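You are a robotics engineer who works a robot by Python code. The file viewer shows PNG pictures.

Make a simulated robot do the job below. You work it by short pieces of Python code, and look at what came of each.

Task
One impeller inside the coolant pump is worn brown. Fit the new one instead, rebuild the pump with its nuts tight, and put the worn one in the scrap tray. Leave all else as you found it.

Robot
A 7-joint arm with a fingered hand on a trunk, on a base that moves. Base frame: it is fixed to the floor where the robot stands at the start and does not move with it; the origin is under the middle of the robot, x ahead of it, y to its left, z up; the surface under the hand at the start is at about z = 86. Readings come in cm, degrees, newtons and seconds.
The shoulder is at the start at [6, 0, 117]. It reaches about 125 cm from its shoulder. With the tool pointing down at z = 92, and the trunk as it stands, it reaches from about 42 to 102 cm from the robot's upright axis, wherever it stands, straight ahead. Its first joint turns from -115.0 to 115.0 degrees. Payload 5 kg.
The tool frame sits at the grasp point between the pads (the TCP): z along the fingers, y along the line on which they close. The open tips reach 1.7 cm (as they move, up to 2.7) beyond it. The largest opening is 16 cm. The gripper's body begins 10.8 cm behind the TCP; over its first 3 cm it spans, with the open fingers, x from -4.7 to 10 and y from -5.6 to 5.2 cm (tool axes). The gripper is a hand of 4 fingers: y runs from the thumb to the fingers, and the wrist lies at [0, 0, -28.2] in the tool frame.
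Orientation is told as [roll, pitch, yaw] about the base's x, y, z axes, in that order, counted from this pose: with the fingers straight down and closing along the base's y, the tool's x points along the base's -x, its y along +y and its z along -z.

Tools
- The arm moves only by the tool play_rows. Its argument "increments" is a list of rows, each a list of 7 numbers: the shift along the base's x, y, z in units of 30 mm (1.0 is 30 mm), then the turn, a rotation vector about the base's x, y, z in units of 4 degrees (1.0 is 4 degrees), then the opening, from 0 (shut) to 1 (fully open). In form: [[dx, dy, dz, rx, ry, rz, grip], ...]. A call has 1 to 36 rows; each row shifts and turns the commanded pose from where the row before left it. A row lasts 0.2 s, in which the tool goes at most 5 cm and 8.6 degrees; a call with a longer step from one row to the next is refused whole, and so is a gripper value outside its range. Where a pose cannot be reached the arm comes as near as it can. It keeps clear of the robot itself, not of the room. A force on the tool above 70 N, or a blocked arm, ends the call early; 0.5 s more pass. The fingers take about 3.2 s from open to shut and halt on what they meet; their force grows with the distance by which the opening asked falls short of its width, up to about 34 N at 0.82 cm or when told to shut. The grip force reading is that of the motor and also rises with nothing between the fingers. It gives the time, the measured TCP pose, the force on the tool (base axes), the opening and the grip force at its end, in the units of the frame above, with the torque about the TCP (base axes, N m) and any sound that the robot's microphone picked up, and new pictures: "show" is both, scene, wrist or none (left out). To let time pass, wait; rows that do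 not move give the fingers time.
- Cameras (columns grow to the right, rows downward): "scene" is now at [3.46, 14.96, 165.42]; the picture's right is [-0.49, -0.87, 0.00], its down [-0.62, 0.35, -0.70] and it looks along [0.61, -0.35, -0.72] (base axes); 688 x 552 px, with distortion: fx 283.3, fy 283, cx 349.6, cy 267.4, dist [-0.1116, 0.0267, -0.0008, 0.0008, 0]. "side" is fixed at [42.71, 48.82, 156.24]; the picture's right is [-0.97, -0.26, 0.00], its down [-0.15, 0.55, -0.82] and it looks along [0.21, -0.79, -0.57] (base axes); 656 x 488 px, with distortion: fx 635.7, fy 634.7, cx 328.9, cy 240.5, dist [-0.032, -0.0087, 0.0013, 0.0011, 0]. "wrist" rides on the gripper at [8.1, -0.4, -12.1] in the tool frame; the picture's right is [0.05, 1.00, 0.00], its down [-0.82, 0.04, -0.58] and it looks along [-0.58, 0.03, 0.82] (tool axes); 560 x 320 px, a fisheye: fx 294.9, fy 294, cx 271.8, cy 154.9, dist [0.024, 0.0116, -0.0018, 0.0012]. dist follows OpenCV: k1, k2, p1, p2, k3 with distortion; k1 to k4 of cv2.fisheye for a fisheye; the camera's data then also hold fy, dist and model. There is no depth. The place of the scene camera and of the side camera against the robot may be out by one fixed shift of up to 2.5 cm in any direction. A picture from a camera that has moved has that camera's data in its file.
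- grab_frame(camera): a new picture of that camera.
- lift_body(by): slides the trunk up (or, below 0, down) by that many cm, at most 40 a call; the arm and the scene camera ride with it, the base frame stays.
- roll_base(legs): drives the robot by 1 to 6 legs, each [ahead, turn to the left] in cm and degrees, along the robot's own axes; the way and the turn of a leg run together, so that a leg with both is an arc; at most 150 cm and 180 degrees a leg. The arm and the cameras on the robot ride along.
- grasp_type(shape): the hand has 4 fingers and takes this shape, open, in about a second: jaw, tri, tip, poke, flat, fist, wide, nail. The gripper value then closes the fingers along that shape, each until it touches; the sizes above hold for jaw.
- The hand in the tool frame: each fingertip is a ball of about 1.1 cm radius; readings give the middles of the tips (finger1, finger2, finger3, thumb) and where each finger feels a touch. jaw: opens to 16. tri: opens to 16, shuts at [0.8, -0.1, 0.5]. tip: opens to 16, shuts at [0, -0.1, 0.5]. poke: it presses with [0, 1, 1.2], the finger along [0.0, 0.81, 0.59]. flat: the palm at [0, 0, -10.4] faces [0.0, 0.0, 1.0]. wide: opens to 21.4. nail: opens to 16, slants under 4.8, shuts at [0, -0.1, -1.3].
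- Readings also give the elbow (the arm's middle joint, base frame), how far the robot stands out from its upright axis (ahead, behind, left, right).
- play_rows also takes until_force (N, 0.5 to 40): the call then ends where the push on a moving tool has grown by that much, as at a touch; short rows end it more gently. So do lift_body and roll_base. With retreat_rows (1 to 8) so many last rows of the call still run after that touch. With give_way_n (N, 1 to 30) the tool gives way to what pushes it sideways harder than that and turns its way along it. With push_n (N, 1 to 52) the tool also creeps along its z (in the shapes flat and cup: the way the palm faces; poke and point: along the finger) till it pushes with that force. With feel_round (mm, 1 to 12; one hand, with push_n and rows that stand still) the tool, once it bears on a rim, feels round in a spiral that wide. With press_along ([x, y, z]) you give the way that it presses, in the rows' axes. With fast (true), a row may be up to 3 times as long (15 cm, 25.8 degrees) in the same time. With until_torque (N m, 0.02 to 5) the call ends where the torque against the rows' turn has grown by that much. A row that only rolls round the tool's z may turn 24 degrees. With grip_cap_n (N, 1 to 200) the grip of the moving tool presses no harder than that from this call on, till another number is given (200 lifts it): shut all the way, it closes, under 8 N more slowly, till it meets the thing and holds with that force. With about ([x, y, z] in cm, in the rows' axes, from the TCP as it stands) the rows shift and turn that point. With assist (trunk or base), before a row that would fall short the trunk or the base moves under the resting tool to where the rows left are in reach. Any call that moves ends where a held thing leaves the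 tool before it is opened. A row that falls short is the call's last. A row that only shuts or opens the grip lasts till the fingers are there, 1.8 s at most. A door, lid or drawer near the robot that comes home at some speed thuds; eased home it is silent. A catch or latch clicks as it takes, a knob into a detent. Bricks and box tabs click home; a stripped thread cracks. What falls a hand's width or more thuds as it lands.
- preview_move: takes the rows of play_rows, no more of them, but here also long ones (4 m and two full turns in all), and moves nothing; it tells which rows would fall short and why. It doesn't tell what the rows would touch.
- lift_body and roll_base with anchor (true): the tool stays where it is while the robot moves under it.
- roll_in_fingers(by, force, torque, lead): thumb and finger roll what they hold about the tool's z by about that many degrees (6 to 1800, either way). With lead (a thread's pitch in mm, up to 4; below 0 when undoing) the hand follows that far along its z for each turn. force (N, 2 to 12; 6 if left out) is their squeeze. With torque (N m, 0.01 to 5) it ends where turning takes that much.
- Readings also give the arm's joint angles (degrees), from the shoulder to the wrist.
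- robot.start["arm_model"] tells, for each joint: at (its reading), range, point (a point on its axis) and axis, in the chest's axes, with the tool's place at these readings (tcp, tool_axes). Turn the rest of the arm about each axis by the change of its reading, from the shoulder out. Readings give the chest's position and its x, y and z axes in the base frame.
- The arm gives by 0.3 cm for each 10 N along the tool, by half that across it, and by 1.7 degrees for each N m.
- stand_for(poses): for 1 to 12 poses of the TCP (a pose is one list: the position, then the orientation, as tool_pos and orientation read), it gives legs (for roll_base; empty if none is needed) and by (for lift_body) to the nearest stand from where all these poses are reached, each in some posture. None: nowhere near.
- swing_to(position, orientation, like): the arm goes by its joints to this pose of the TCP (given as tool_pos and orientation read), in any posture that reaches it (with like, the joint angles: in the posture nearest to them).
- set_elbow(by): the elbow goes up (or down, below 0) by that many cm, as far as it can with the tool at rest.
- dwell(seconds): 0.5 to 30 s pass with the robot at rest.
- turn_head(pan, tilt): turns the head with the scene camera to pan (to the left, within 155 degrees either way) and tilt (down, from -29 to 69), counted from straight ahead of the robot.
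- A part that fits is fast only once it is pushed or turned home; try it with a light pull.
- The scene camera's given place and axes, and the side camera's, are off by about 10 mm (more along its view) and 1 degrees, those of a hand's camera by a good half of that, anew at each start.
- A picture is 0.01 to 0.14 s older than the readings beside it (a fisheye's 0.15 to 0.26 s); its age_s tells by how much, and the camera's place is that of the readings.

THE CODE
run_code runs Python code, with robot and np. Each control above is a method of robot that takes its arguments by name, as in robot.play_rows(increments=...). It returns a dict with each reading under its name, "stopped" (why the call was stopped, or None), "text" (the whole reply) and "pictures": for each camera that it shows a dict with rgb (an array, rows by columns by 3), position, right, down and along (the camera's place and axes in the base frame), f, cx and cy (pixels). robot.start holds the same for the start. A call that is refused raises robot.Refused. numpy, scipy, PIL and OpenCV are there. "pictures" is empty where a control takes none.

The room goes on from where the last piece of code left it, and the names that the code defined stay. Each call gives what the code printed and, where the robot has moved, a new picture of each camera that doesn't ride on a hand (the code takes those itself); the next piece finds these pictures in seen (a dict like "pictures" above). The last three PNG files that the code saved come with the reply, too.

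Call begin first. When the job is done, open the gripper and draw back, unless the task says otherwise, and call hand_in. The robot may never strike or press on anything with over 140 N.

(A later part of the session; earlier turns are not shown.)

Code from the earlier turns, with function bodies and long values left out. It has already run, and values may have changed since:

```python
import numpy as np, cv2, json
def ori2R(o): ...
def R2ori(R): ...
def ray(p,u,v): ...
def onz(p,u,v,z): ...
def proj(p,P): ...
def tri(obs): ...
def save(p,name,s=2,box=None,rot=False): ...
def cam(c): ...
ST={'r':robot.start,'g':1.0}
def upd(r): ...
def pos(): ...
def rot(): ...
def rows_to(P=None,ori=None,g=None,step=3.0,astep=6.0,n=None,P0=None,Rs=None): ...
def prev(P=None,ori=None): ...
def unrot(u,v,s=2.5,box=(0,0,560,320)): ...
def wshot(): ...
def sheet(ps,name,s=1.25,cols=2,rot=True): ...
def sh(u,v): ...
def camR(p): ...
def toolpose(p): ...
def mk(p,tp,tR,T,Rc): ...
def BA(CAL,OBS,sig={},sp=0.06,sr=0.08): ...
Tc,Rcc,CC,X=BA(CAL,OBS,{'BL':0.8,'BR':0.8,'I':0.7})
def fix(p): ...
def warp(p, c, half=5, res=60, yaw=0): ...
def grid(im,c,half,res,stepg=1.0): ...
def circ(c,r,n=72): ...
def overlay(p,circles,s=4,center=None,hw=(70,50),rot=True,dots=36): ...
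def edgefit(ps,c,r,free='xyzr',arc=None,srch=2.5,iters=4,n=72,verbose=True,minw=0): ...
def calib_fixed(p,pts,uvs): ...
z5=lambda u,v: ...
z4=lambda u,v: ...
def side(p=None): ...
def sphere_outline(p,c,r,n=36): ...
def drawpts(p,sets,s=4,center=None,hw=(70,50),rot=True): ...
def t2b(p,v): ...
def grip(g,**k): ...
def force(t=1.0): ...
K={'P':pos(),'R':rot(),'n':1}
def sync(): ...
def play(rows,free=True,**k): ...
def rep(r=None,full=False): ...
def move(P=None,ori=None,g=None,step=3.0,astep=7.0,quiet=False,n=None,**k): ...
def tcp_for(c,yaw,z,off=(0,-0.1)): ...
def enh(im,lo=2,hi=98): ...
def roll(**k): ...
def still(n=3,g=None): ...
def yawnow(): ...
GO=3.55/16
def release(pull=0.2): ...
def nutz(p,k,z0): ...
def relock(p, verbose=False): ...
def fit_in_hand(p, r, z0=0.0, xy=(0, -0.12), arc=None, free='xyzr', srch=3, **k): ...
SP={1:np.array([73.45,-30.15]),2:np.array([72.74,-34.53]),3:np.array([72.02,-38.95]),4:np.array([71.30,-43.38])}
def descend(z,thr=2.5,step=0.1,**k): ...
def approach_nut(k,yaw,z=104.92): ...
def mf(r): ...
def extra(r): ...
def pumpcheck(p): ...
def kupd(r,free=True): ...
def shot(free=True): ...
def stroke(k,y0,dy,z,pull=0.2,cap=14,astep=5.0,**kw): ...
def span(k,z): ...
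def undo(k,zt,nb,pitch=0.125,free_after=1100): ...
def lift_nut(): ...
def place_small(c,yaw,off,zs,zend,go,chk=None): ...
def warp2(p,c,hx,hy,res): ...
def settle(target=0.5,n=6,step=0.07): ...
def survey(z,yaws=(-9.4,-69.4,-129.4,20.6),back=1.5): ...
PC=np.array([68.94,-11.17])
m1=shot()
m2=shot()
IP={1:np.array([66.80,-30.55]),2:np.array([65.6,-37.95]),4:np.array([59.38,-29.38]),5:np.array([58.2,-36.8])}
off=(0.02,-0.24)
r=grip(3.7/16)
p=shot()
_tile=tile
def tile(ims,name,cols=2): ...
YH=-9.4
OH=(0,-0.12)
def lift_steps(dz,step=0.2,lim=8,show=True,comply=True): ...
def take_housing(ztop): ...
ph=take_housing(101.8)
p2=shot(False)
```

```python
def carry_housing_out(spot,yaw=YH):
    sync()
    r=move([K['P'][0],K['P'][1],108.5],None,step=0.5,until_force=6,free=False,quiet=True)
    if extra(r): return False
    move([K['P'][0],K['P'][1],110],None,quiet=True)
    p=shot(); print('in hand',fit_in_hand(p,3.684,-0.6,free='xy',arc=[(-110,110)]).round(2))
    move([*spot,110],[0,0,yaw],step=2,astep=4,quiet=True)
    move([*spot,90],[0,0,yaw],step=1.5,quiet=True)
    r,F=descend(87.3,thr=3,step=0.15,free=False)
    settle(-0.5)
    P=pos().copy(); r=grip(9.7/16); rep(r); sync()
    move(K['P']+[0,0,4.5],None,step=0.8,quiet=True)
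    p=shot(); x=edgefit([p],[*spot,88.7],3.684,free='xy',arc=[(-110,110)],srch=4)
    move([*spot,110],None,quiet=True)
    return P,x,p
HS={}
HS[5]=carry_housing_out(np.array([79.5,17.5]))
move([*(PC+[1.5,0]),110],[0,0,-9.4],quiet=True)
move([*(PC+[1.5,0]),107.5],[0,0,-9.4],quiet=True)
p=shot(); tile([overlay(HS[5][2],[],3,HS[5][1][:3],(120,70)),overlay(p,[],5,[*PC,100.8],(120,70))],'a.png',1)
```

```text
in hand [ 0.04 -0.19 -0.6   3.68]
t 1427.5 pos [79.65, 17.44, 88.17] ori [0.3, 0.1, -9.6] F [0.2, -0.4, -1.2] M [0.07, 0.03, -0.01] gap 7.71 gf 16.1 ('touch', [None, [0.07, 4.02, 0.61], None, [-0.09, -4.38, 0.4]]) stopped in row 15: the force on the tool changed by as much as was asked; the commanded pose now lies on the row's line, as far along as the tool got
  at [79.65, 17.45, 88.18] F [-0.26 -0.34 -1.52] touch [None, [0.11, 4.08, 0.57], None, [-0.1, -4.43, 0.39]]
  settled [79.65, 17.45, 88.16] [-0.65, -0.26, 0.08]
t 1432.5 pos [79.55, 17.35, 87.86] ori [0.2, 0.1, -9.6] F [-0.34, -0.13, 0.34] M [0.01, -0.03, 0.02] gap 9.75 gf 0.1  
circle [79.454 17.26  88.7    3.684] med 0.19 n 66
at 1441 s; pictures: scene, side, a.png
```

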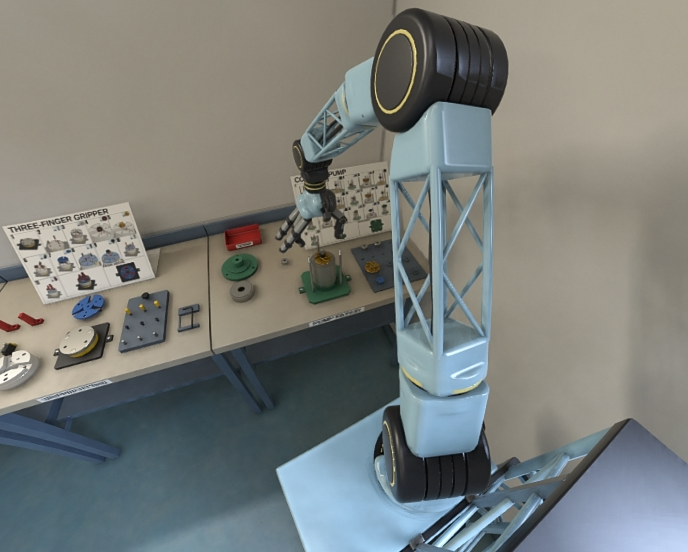

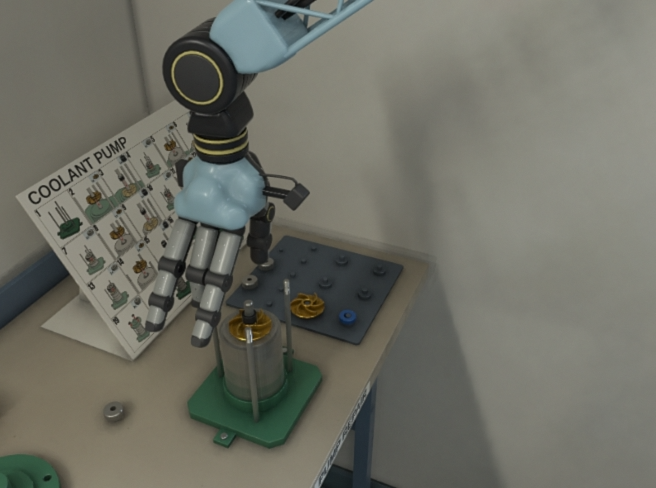

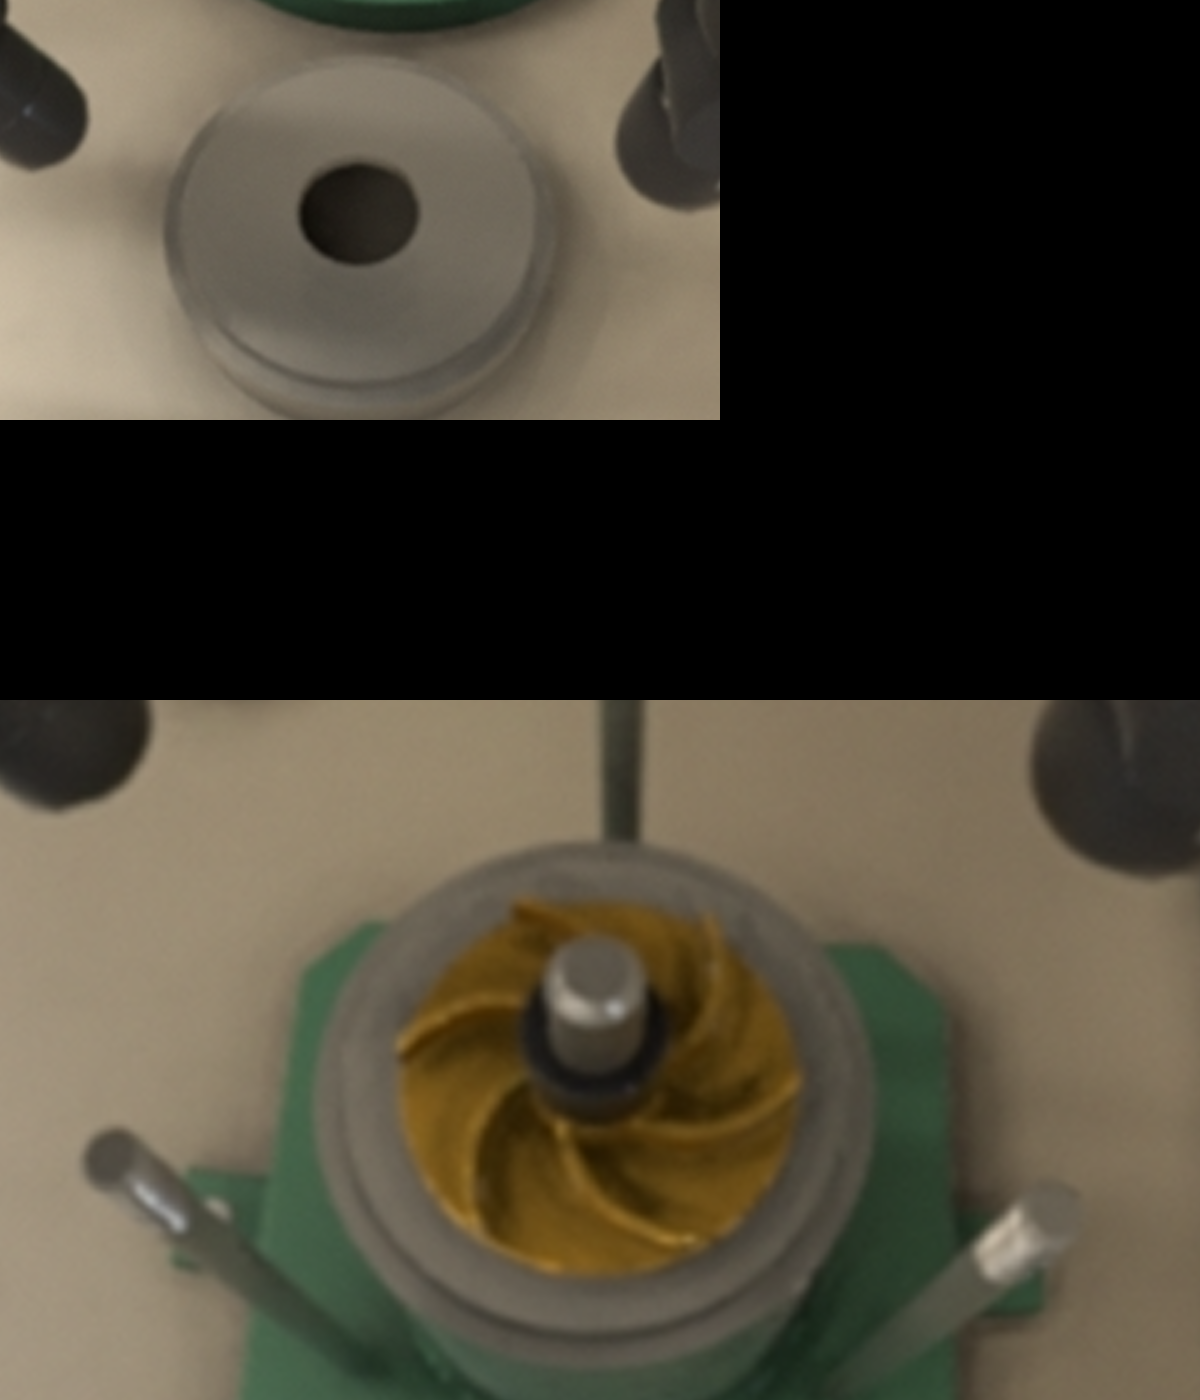

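```python
V5=[p]+survey(107.5,(-69.4,-129.4,20.6),back=-1)
move([64,-8,111],[0,0,-9.4],quiet=True)
move([60.5,-9.7,107],[0,-25,-9.4],quiet=True); pl=shot()
move([64,-8,111],[0,0,-9.4],quiet=True)
a=edgefit(V5,[*PC,101.7],0.95,arc=[(60,130),(230,300)],srch=3); 
b=edgefit(V5,[*PC,99.6],3.0,srch=3); 
c=edgefit(V5,[*PC,99.3],3.684,arc=[(-100,100)],srch=3)
cs=[([*PC,101.8],0.95),([*PC,100.6],0.95),([*PC,99.65],3.0),([*PC,99.4],3.0),([*PC,99.4],3.7),([*PC,100.6],3.0)]
tile([overlay(pl,[],8,[*PC,100.8],(55,50)),overlay(pl,cs,8,[*PC,100.8],(55,50))],'a.png',2)
s=side()
tile([overlay(s,[],10,[*PC,100.8],(40,35),rot=False),overlay(s,[],10,[*IP[1],87.8],(40,35),rot=False)],'b.png',2)
```

```text
circle [ 68.908 -11.14  101.624   0.964] med 0.37 n 232
circle [ 68.889 -11.135  99.442   2.913] med 0.48 n 278
circle [ 68.949 -11.031  99.448   3.714] med 0.32 n 246
at 1458 s; pictures: scene, side, a.png, b.png
```

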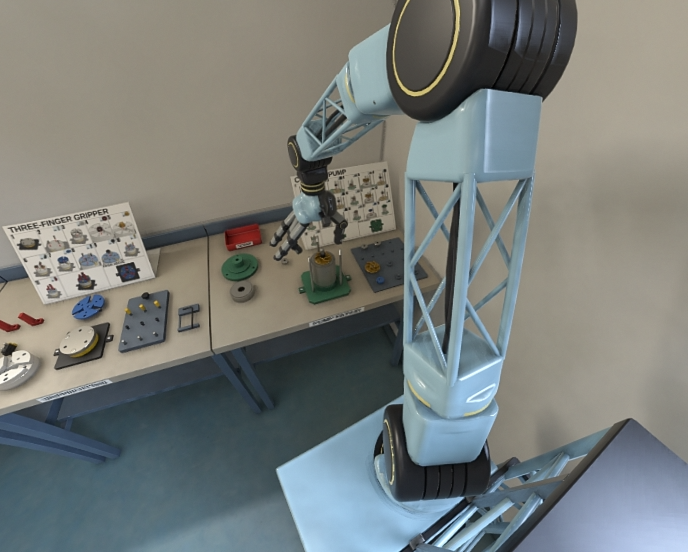

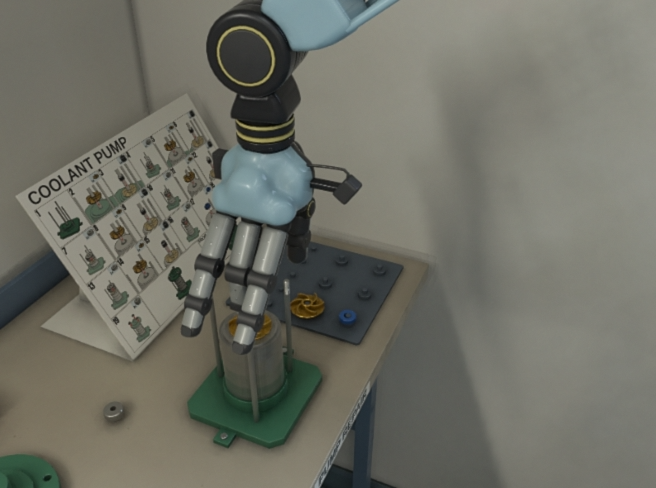

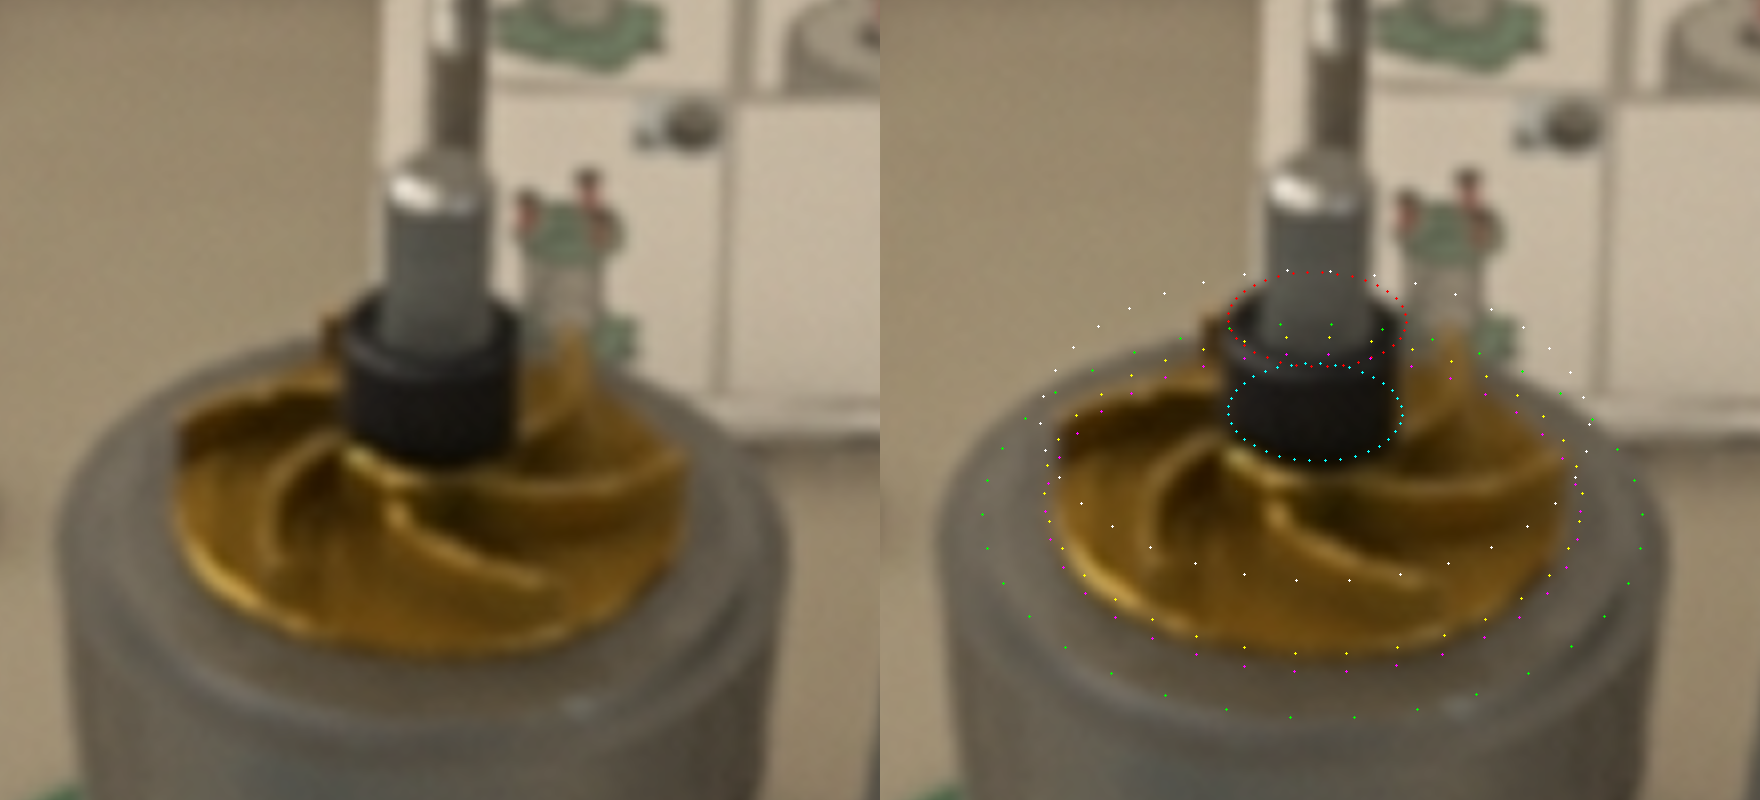

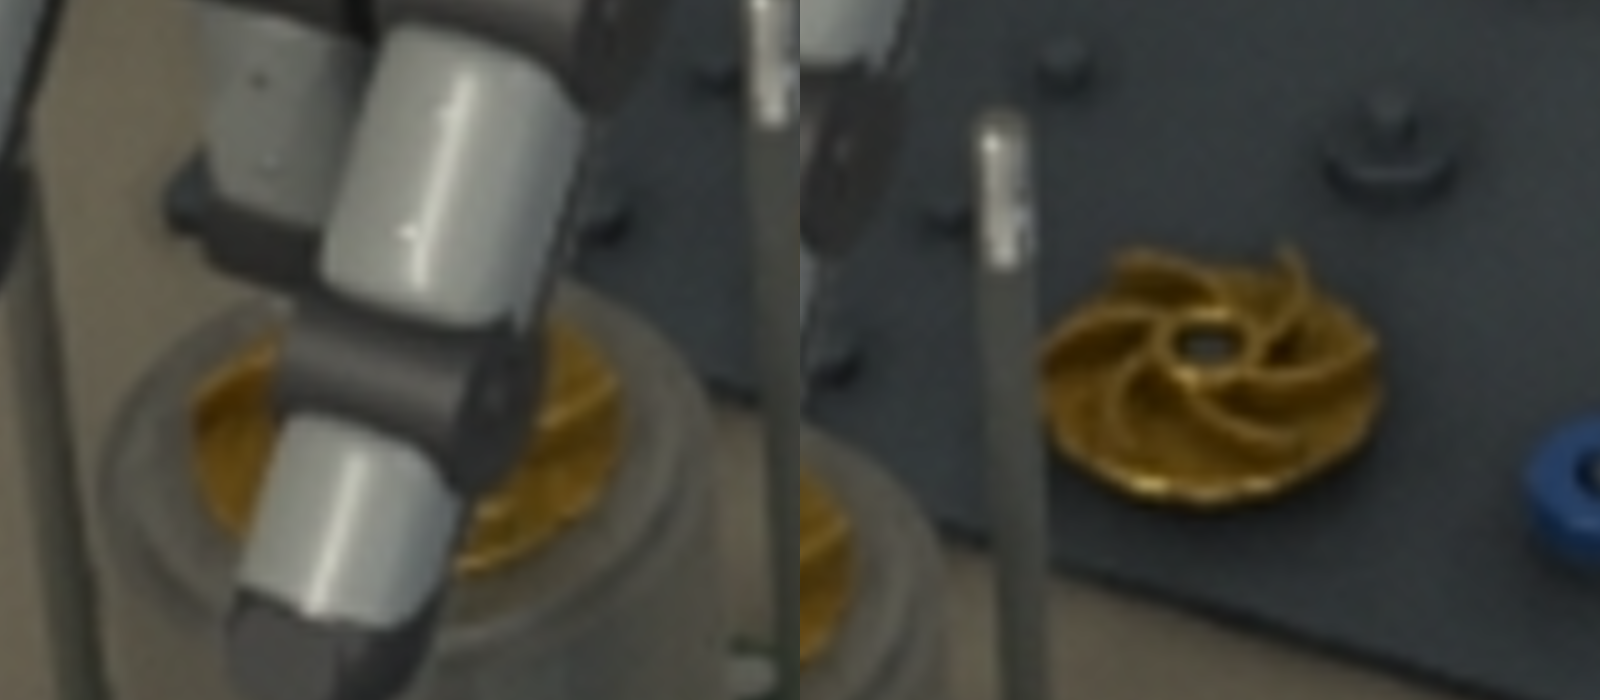

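```python
PC=np.array([68.92,-11.16])
move([*PC,108],[0,0,YH],quiet=True)
r=grip(2.9/16)
move(tcp_for(PC,YH,105.5,OH),[0,0,YH],quiet=True)
move(tcp_for(PC,YH,104,OH),[0,0,YH],quiet=True)
p=shot(); x=edgefit([p],[*PC,103.44],0.578,free='xy',arc=[(90,270)],srch=2)
move(tcp_for(PC,YH,103.0,OH),[0,0,YH],quiet=True)
r,F=descend(101.7,thr=2.2,step=0.08)
p2=shot(False)
tile([overlay(q,[],5,t2b(q,[0,0,0.8]),(100,60)) for q in (p,p2)],'a.png',1)
```

```text
circle [ 68.849 -11.208 103.44    0.578] med 0.15 n 71
t 1468.2 pos [68.91, -10.88, 102.41] ori [0.1, -0.2, -9.6] F [-0.2, -0.7, 0.9] M [0.02, -0.01, -0.01] gap 2.82 gf 0.0 ('touch', [None, [0.26, 2.27, 1.91], None, None]) stopped in row 11: the force on the tool changed by as much as was asked; the commanded pose now lies on the row's line, as far along as the tool got
  at [68.91, -10.88, 102.41] F [-0.23 -0.23  0.5 ] touch [None, [0.33, 2.29, 1.93], None, None]
at 1470 s; pictures: scene, side, a.png
```

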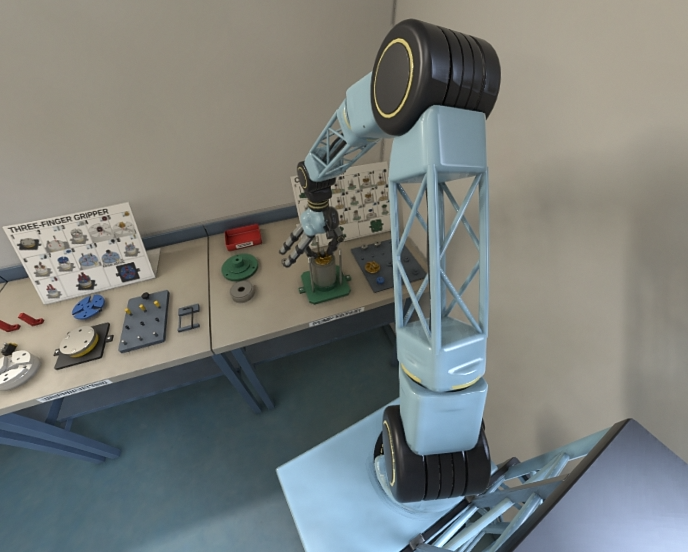

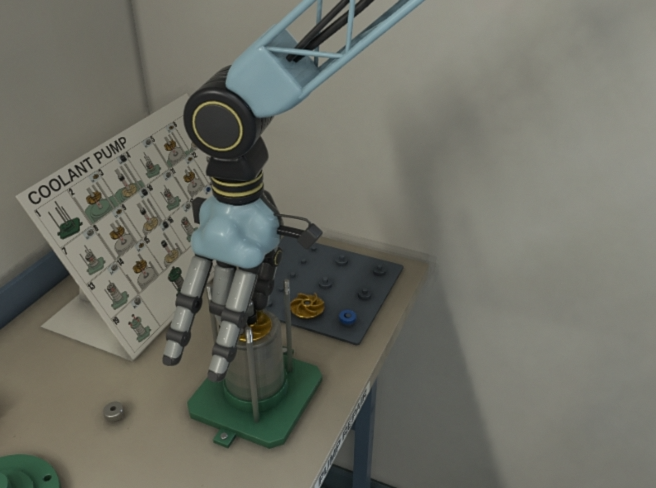

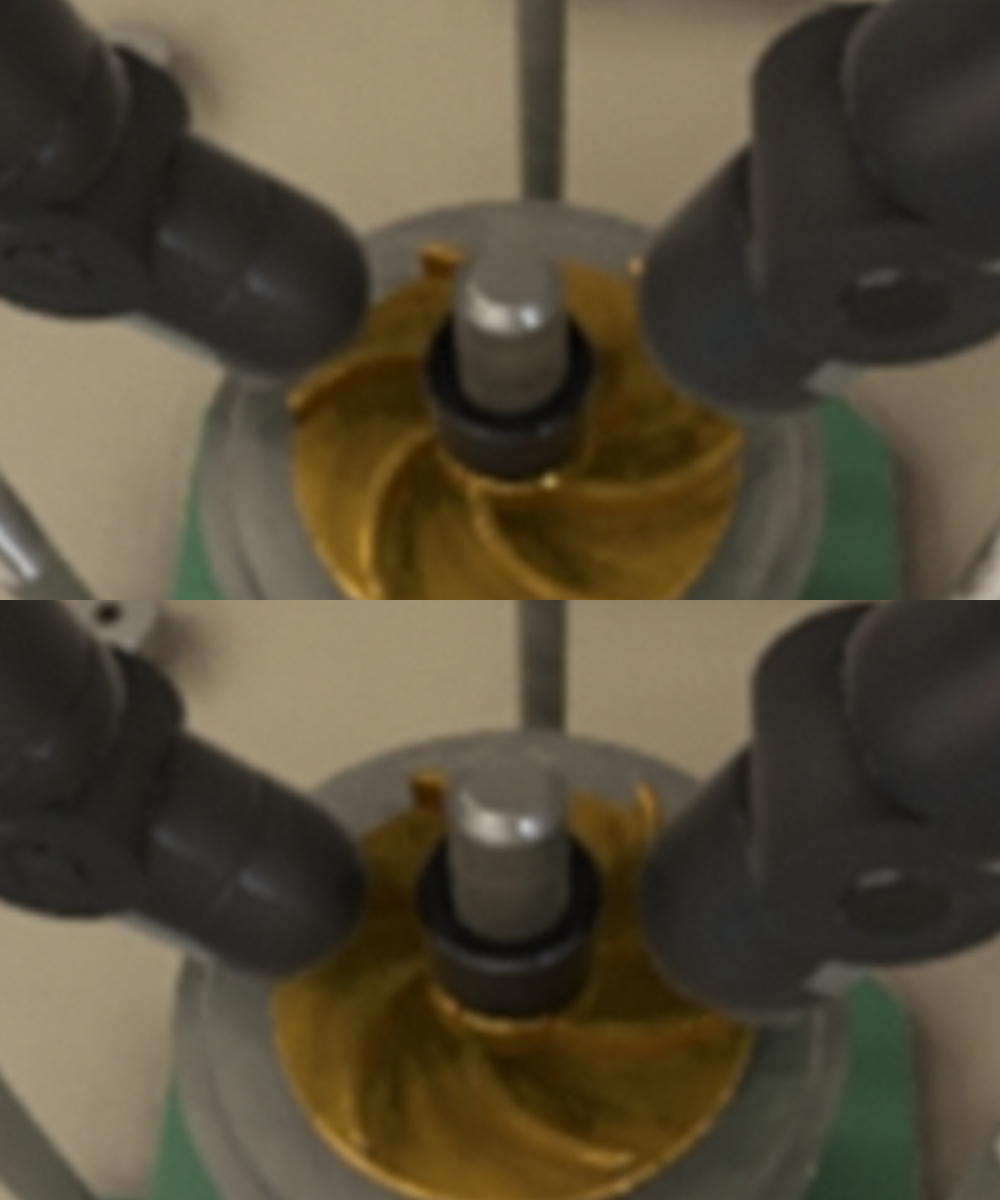

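```python
play([[0,-0.05/3,0.03/3,0,0,0,ST['g']]],free=False)
r=grip(0.0,grip_cap_n=9); rep(r); print(r['fingertips'])
p=shot(False)
ok=lift_steps(0.8,lim=6)
p2=shot(False)
tile([overlay(q,[],6,t2b(q,[0,0,0.8]),(70,55)) for q in (p,p2)],'a.png',2)
```

```text
t 1472.8 pos [69.02, -11.14, 102.34] ori [-0.2, 0.0, -9.6] F [-0.91, -2.33, -0.02] M [-0.13, 0.01, -0.02] gap 1.87 gf 9.2 ('touch', [None, [0.11, 1.02, 0.61], None, [-0.05, -2.79, 1.9]]) 
[[2.98, 9.52, 0.46], [0.03, 1.79, 0.51], [-2.95, 9.42, 0.39], [0.0, -2.5, 0.48]]
   [69.03, -11.17, 102.37] [-1.5 -0.8 -1.7] 1.86 [[0.09, 1.02, 0.65], [-0.1, -2.82, 1.9]] stopped in row 3: the held thing left the tool; the commanded pose is now the measured one
at 1477 s; pictures: scene, side, a.png
```

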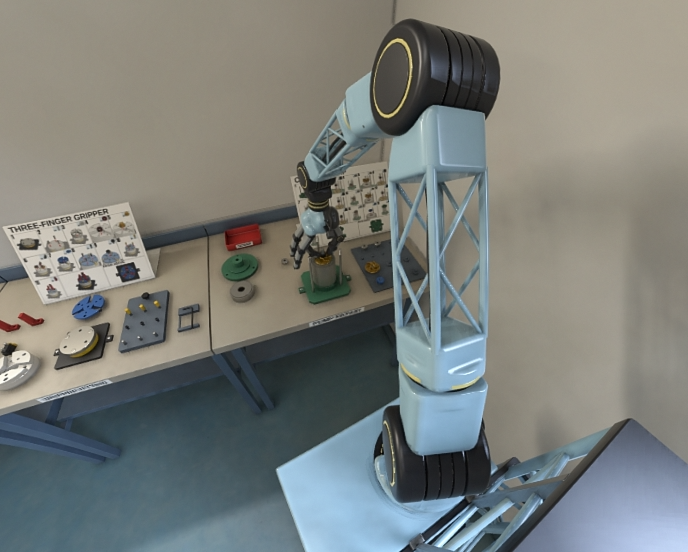

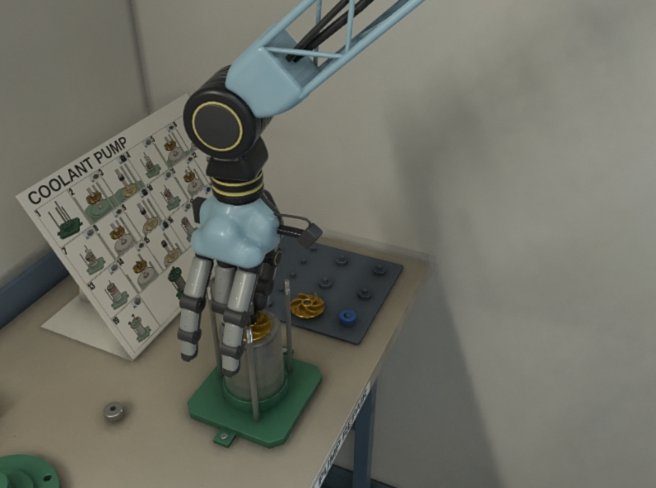

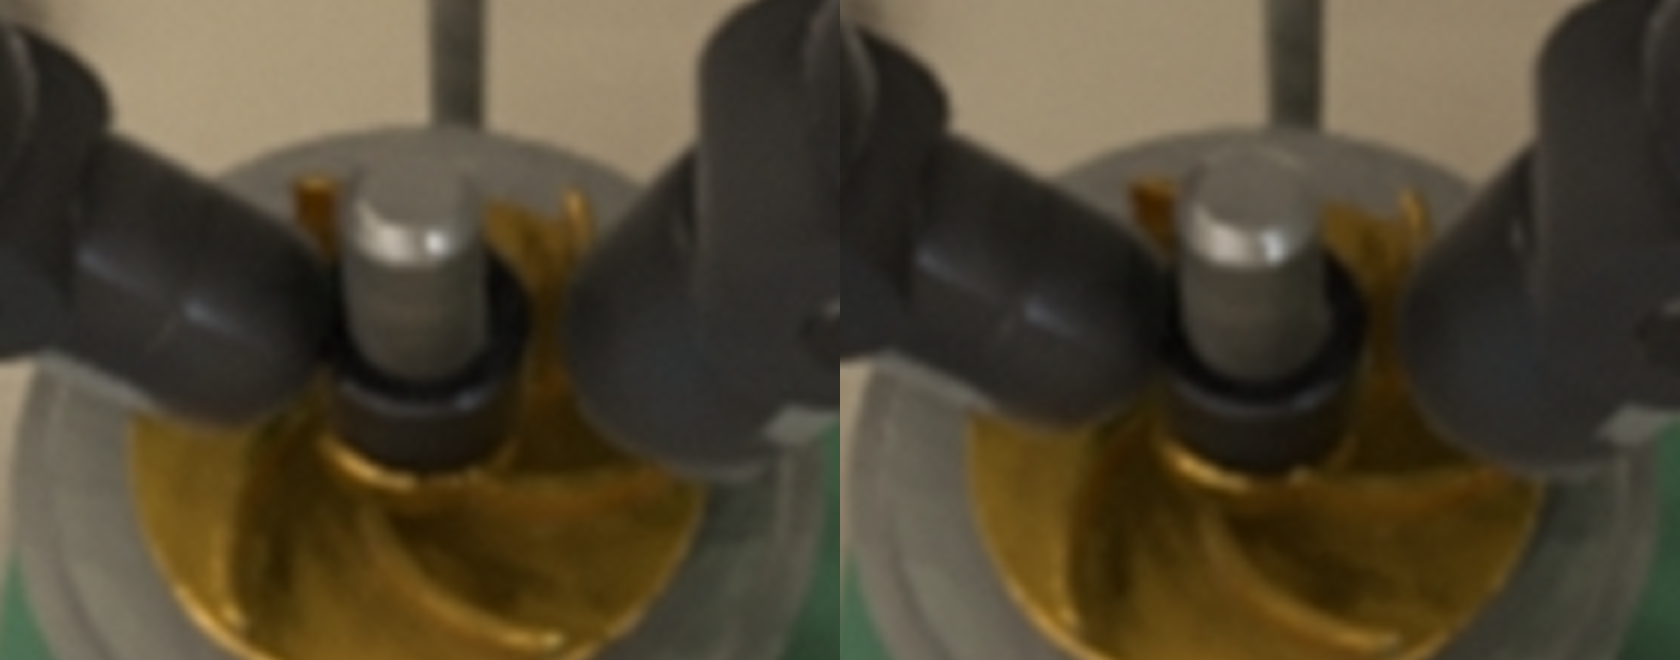

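```python
r=grip(2.9/16); sync()
move(tcp_for(PC,YH,103.0,OH),[0,0,YH],quiet=True)
r=grip(2.45/16)
move(tcp_for(PC,YH,102.8,OH),[0,0,YH],quiet=True)
r,F=descend(101.9,thr=2.0,step=0.06)
play([[0,0,0.04/3,0,0,0,ST['g']]],free=False)
r=grip(0.0,grip_cap_n=9); rep(r); print(r['fingertips'])
p=shot(False)
ok=lift_steps(1.0,lim=6)
p2=shot(False)
tile([overlay(q,[],6,t2b(q,[0,0,0.8]),(70,55)) for q in (p,p2)],'a.png',2)
```

```text
t 1486.8 pos [69.0, -11.15, 102.45] ori [-0.1, -0.1, -9.6] F [0.0, -0.2, 0.4] M [0.0, 0.0, -0.05] gap 2.36 gf 0.1 ('touch', [None, [0.21, 2.08, 1.9], None, None]) stopped in row 9: the force on the tool changed by as much as was asked; the commanded pose now lies on the row's line, as far along as the tool got
  at [69.0, -11.16, 102.44] F [-0.41  0.05  0.42] touch [None, [0.1, 2.01, 1.9], None, None]
t 1489.9 pos [68.77, -11.08, 102.29] ori [-0.1, -0.1, -9.6] F [0.09, 0.03, 0.02] M [-0.02, 0.0, 0.0] gap 1.63 gf 9.3 ('touch', [None, [0.15, 0.92, 0.56], None, [-0.11, -1.03, 0.56]]) 
[[2.97, 10.61, 0.02], [0.07, 1.75, 0.56], [-3.04, 9.51, 0.37], [0.08, -1.97, 0.33]]
   [68.9, -10.98, 102.48] [-0.06  0.17 -0.16] 1.63 [[0.1, 0.89, 0.65], [-0.04, -0.97, 0.53]] 
   [68.94, -11.12, 102.73] [ 0.   -0.05 -0.27] 1.63 [[0.1, 0.85, 0.67], [-0.13, -1.03, 0.46]] 
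   [68.91, -10.99, 102.98] [-0.41 -0.3  -0.19] 1.62 [[0.13, 0.87, 0.6], [-0.15, -0.99, 0.45]] 
   [68.78, -11.07, 103.16] [-0.45  0.24 -0.3 ] 1.51 [[0.1, 0.98, 0.59], [-0.1, -1.02, 0.53]] 
   [68.75, -11.09, 103.38] [-0.45 -0.26 -0.08] 1.52 [[-0.01, 0.98, 0.54], [-0.01, -1.0, 0.54]]
at 1498 s; pictures: scene, side, a.png
```

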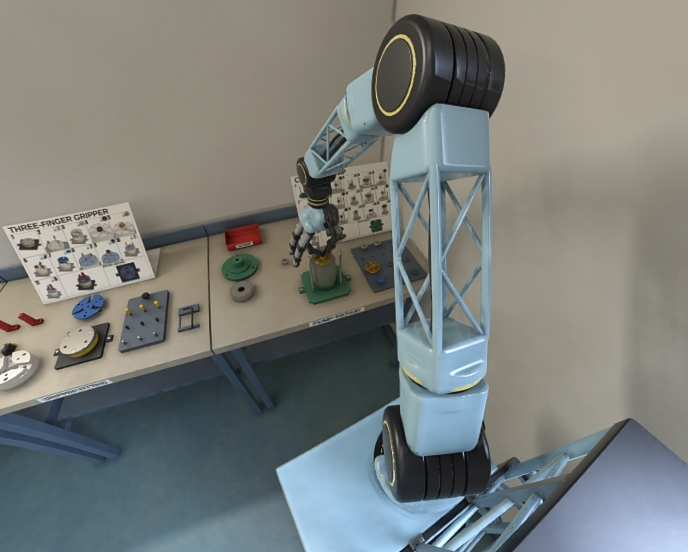

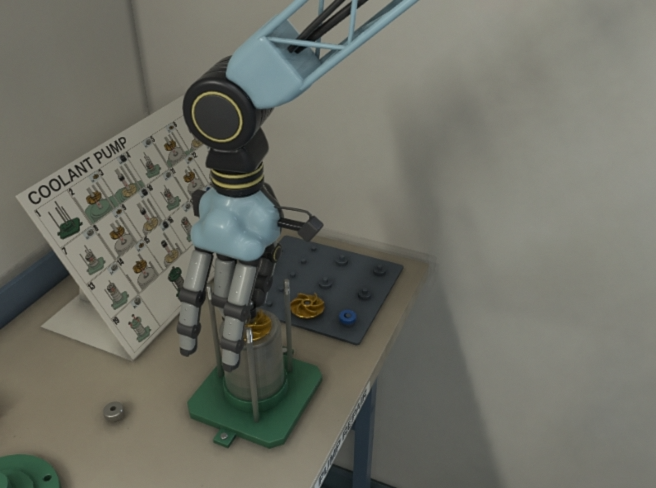

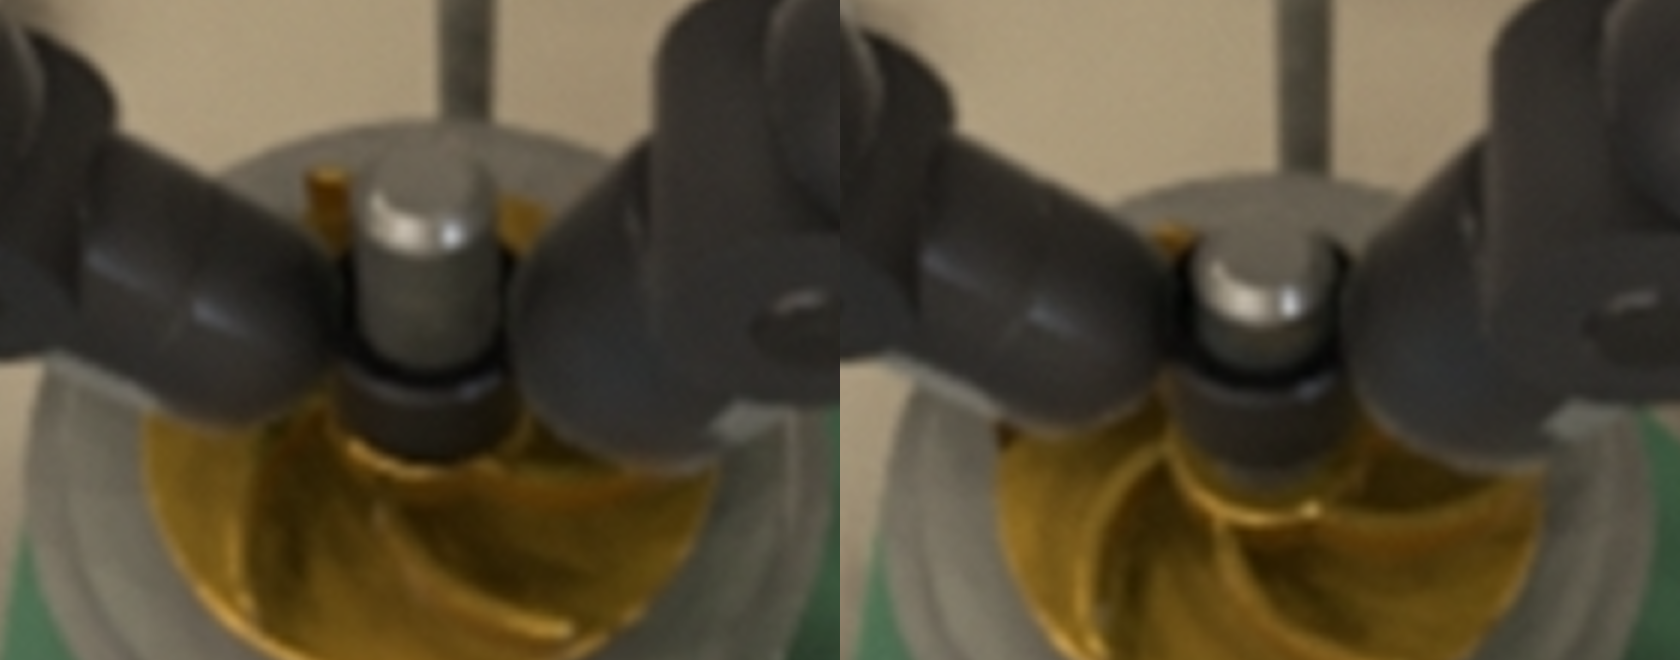

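```python
sync()
r=move(K['P']+[0,0,2.4],None,step=0.2,until_force=3); 
r=move([K['P'][0],K['P'][1],108.5],None,step=0.7); psp=shot()
a=fit_in_hand(psp,0.64,0.55,free='xy',srch=2); print(a, fit_in_hand(psp,0.95,0.55,free='xy',arc=[(140,220)],srch=2))
move([73,-40,108.5],[0,0,YH],step=1.5,quiet=True)
move([74.5,-42.5,93.5],[0,0,YH],step=1.5); m1=shot()
print(fit_in_hand(m1,0.64,0.55,free='xy',srch=2))
for k in (3,4): edgefit([m1],[*SP[k],87.05],0.48,free='xy',srch=2)
tile([overlay(psp,[],6,t2b(psp,[0,0,1.5]),(70,55)),overlay(m1,[([*SP[k],87.05],0.48) for k in (3,4)],4,t2b(m1,[1.5,0,2]),(105,82))],'a.png',2)
```

```text
t 1501.2 pos [68.94, -11.1, 105.76] ori [-0.1, -0.1, -9.6] F [0.1, 0.9, -0.3] M [0.01, -0.02, -0.01] gap 1.52 gf 9.1 ('touch', [None, [0.08, 0.98, 0.65], None, [-0.17, -1.11, 0.45]]) 
t 1502.5 pos [68.97, -11.19, 108.51] ori [-0.1, -0.1, -9.6] F [0.3, -0.1, -1.0] M [0.02, -0.01, -0.01] gap 1.52 gf 8.9 ('touch', [None, [0.12, 1.03, 0.61], None, [-0.1, -1.0, 0.57]]) 
[-0.00805267 -0.10594641  0.55        0.64      ] [-0.04259644 -0.06801969  0.55        0.95      ]
t 1510.4 pos [74.6, -42.46, 93.45] ori [0.0, 0.1, -9.2] F [0.6, -0.2, 0.0] M [0.02, 0.0, -0.03] gap 1.52 gf 8.9 ('touch', [None, [0.1, 1.01, 0.55], None, [-0.15, -1.03, 0.41]]) 
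[-0.02021486 -0.02703694  0.55        0.64      ]
circle [ 72.088 -38.964  87.05    0.48 ] med 0.36 n 72
circle [ 71.363 -43.387  87.05    0.48 ] med 0.62 n 72
at 1511 s; pictures: scene, side, a.png
```

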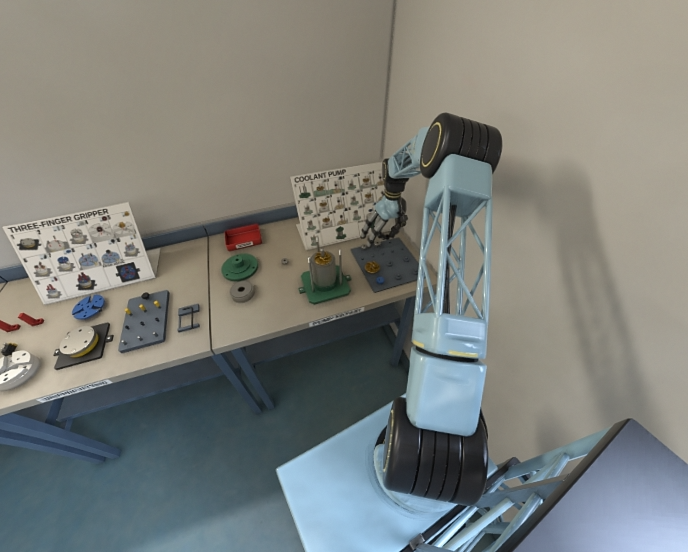

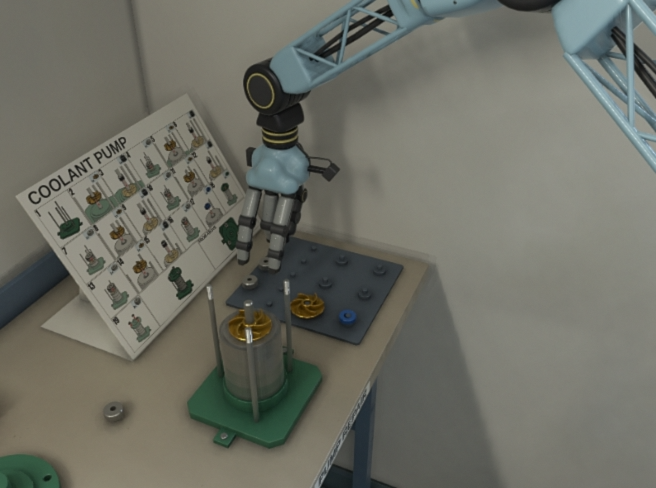

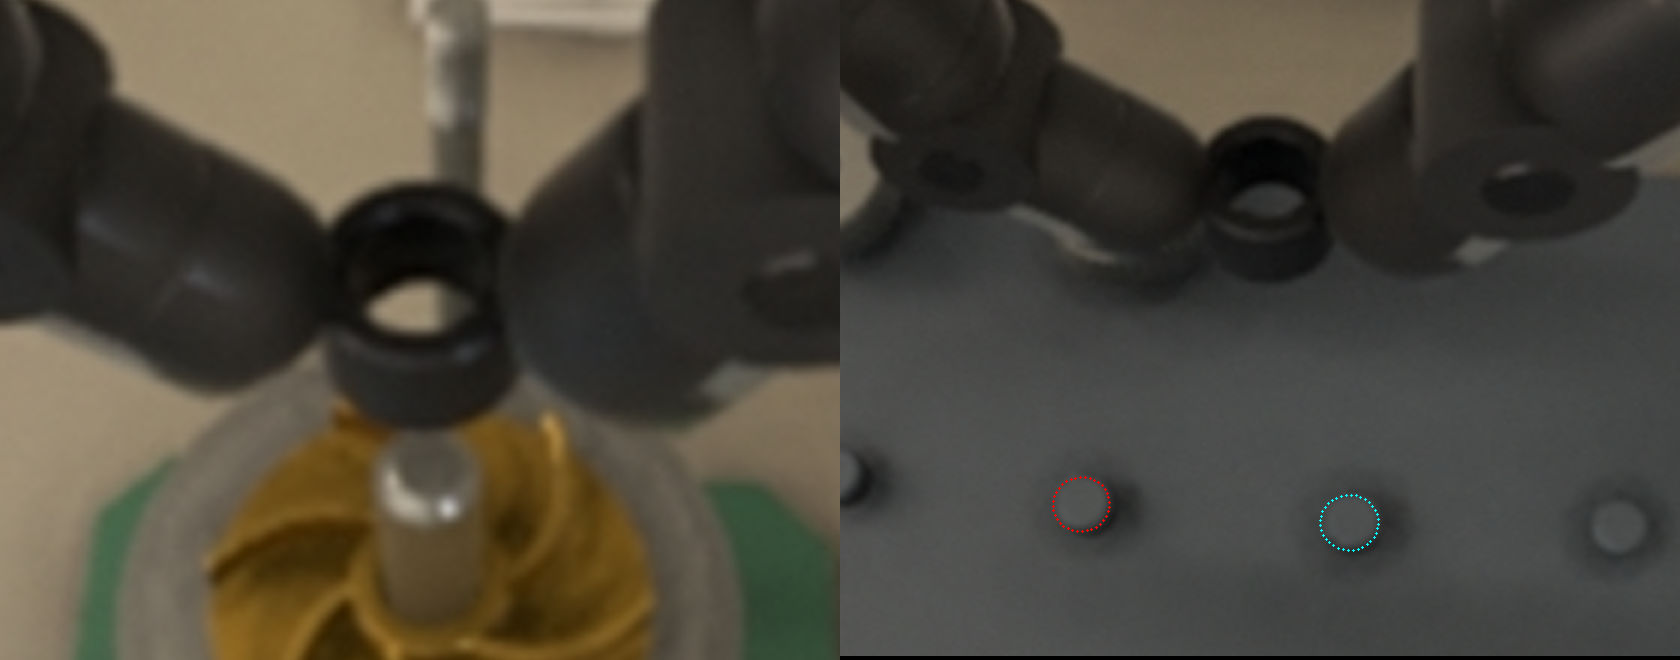

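```python
SP[3]=np.array([72.04,-38.95])
r,F=place_small(SP[3],-15,(0.0,-0.08),89.4,88.1,GO)
p=shot(False)
if ST['r']['tool_pos'][2]<88.62:
    r=grip(2.6/16); rep(r); sync()
    move(K['P']+[0,0,3],None,step=0.6,quiet=True)
p2=shot()
tile([overlay(q,[([*SP[3],87.75],0.95)],6,[*SP[3],87.7],(70,55)) for q in (p,p2)],'a.png',2)
```

```text
t 1517.0 pos [72.09, -38.92, 88.5] ori [0.2, 0.1, -14.9] F [-0.8, 0.8, 0.3] M [-0.02, 0.01, -0.01] gap 1.67 gf 9.0 ('touch', [None, [0.11, 0.88, 0.63], None, [-0.09, -1.05, 0.63]]) stopped in row 14: the force on the tool changed by as much as was asked; the commanded pose now lies on the row's line, as far along as the tool got
  at [72.09, -38.92, 88.5] F [-0.59 -0.13  0.78] touch [None, [0.07, 0.84, 0.6], None, [-0.05, -1.09, 0.7]]
t 1522.2 pos [72.11, -38.92, 88.49] ori [0.3, 0.0, -14.9] F [-0.38, -0.2, 0.31] M [0.02, -0.02, 0.03] gap 2.57 gf 0.0 ('touch', [None, None, None, [-0.09, -2.87, 1.78]])
at 1525 s; pictures: scene, side, a.png
```

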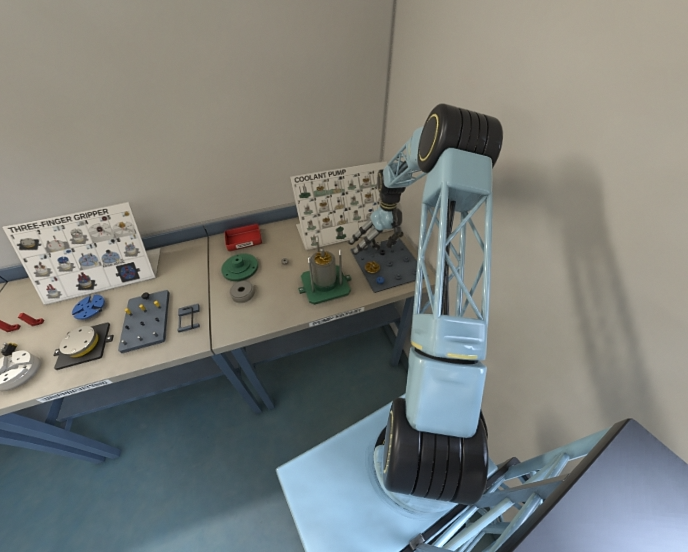

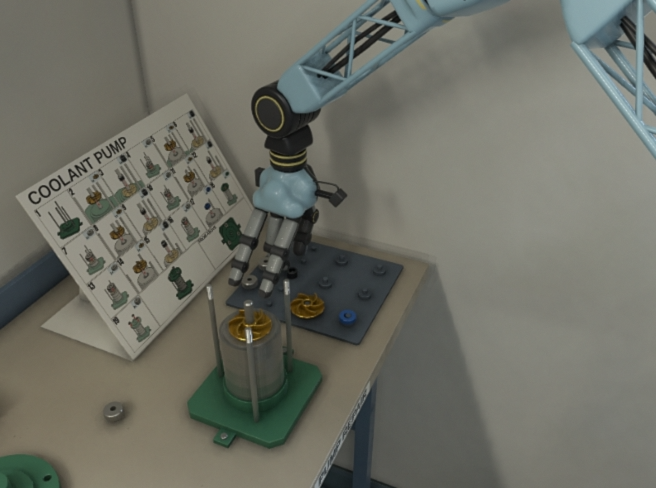

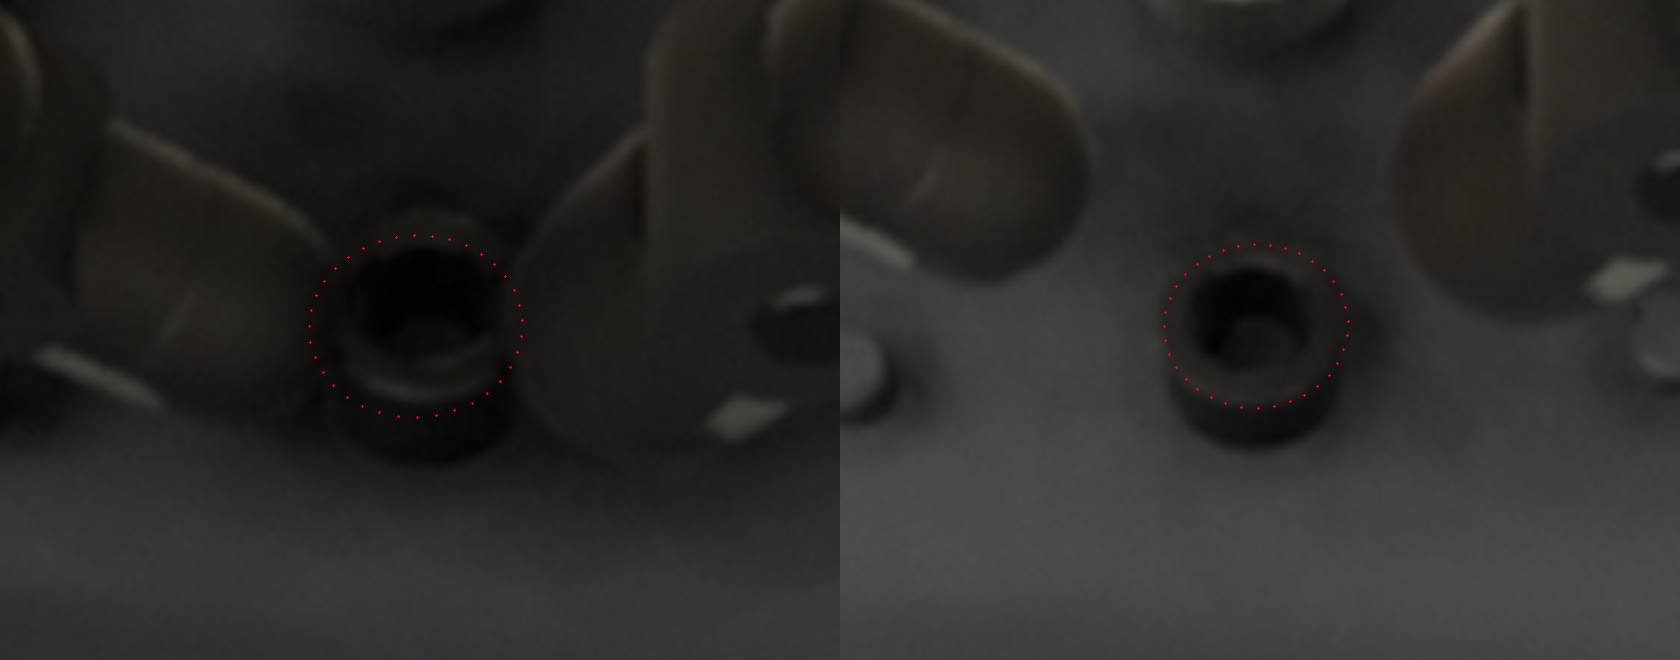

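```python
move([72,-38,109],None,quiet=True)
move(tcp_for(PC,YH,109,OH),[0,0,YH],quiet=True)
r=grip(6.9/16)
move(tcp_for(PC,YH,106.5,OH),[0,0,YH],quiet=True)
pi0=shot()
move(tcp_for(PC,YH,103,OH),[0,0,YH],step=0.6,quiet=True,until_force=5)
move(tcp_for(PC,YH,101.6,OH),[0,0,YH],step=0.4,quiet=True,until_force=4)
r,F=descend(101.1,thr=2.2,step=0.08)
p=shot(False)
r=grip(0.0,grip_cap_n=10); rep(r); print(r['fingertips'])
p2=shot(False)
tile([overlay(q,[],5,t2b(q,[0,0,0.8]),(120,65)) for q in (p,p2)],'a.png',1)
```

```text
at [68.9, -11.14, 101.2] F [-0.1  -0.15 -0.23] touch None
t 1541.4 pos [69.0, -11.03, 101.35] ori [0.0, 0.1, -9.4] F [-0.31, 0.25, 3.76] M [0.0, 0.01, -0.07] gap 4.72 gf 4.8 ('touch', [None, [0.12, 2.8, 0.9], None, [-0.08, -2.89, 0.89]]) 
[[2.97, 11.0, -0.44], [0.06, 3.24, 0.61], [-2.88, 10.89, -0.34], [-0.02, -3.52, 0.44]]
at 1542 s; pictures: scene, side, a.png
```

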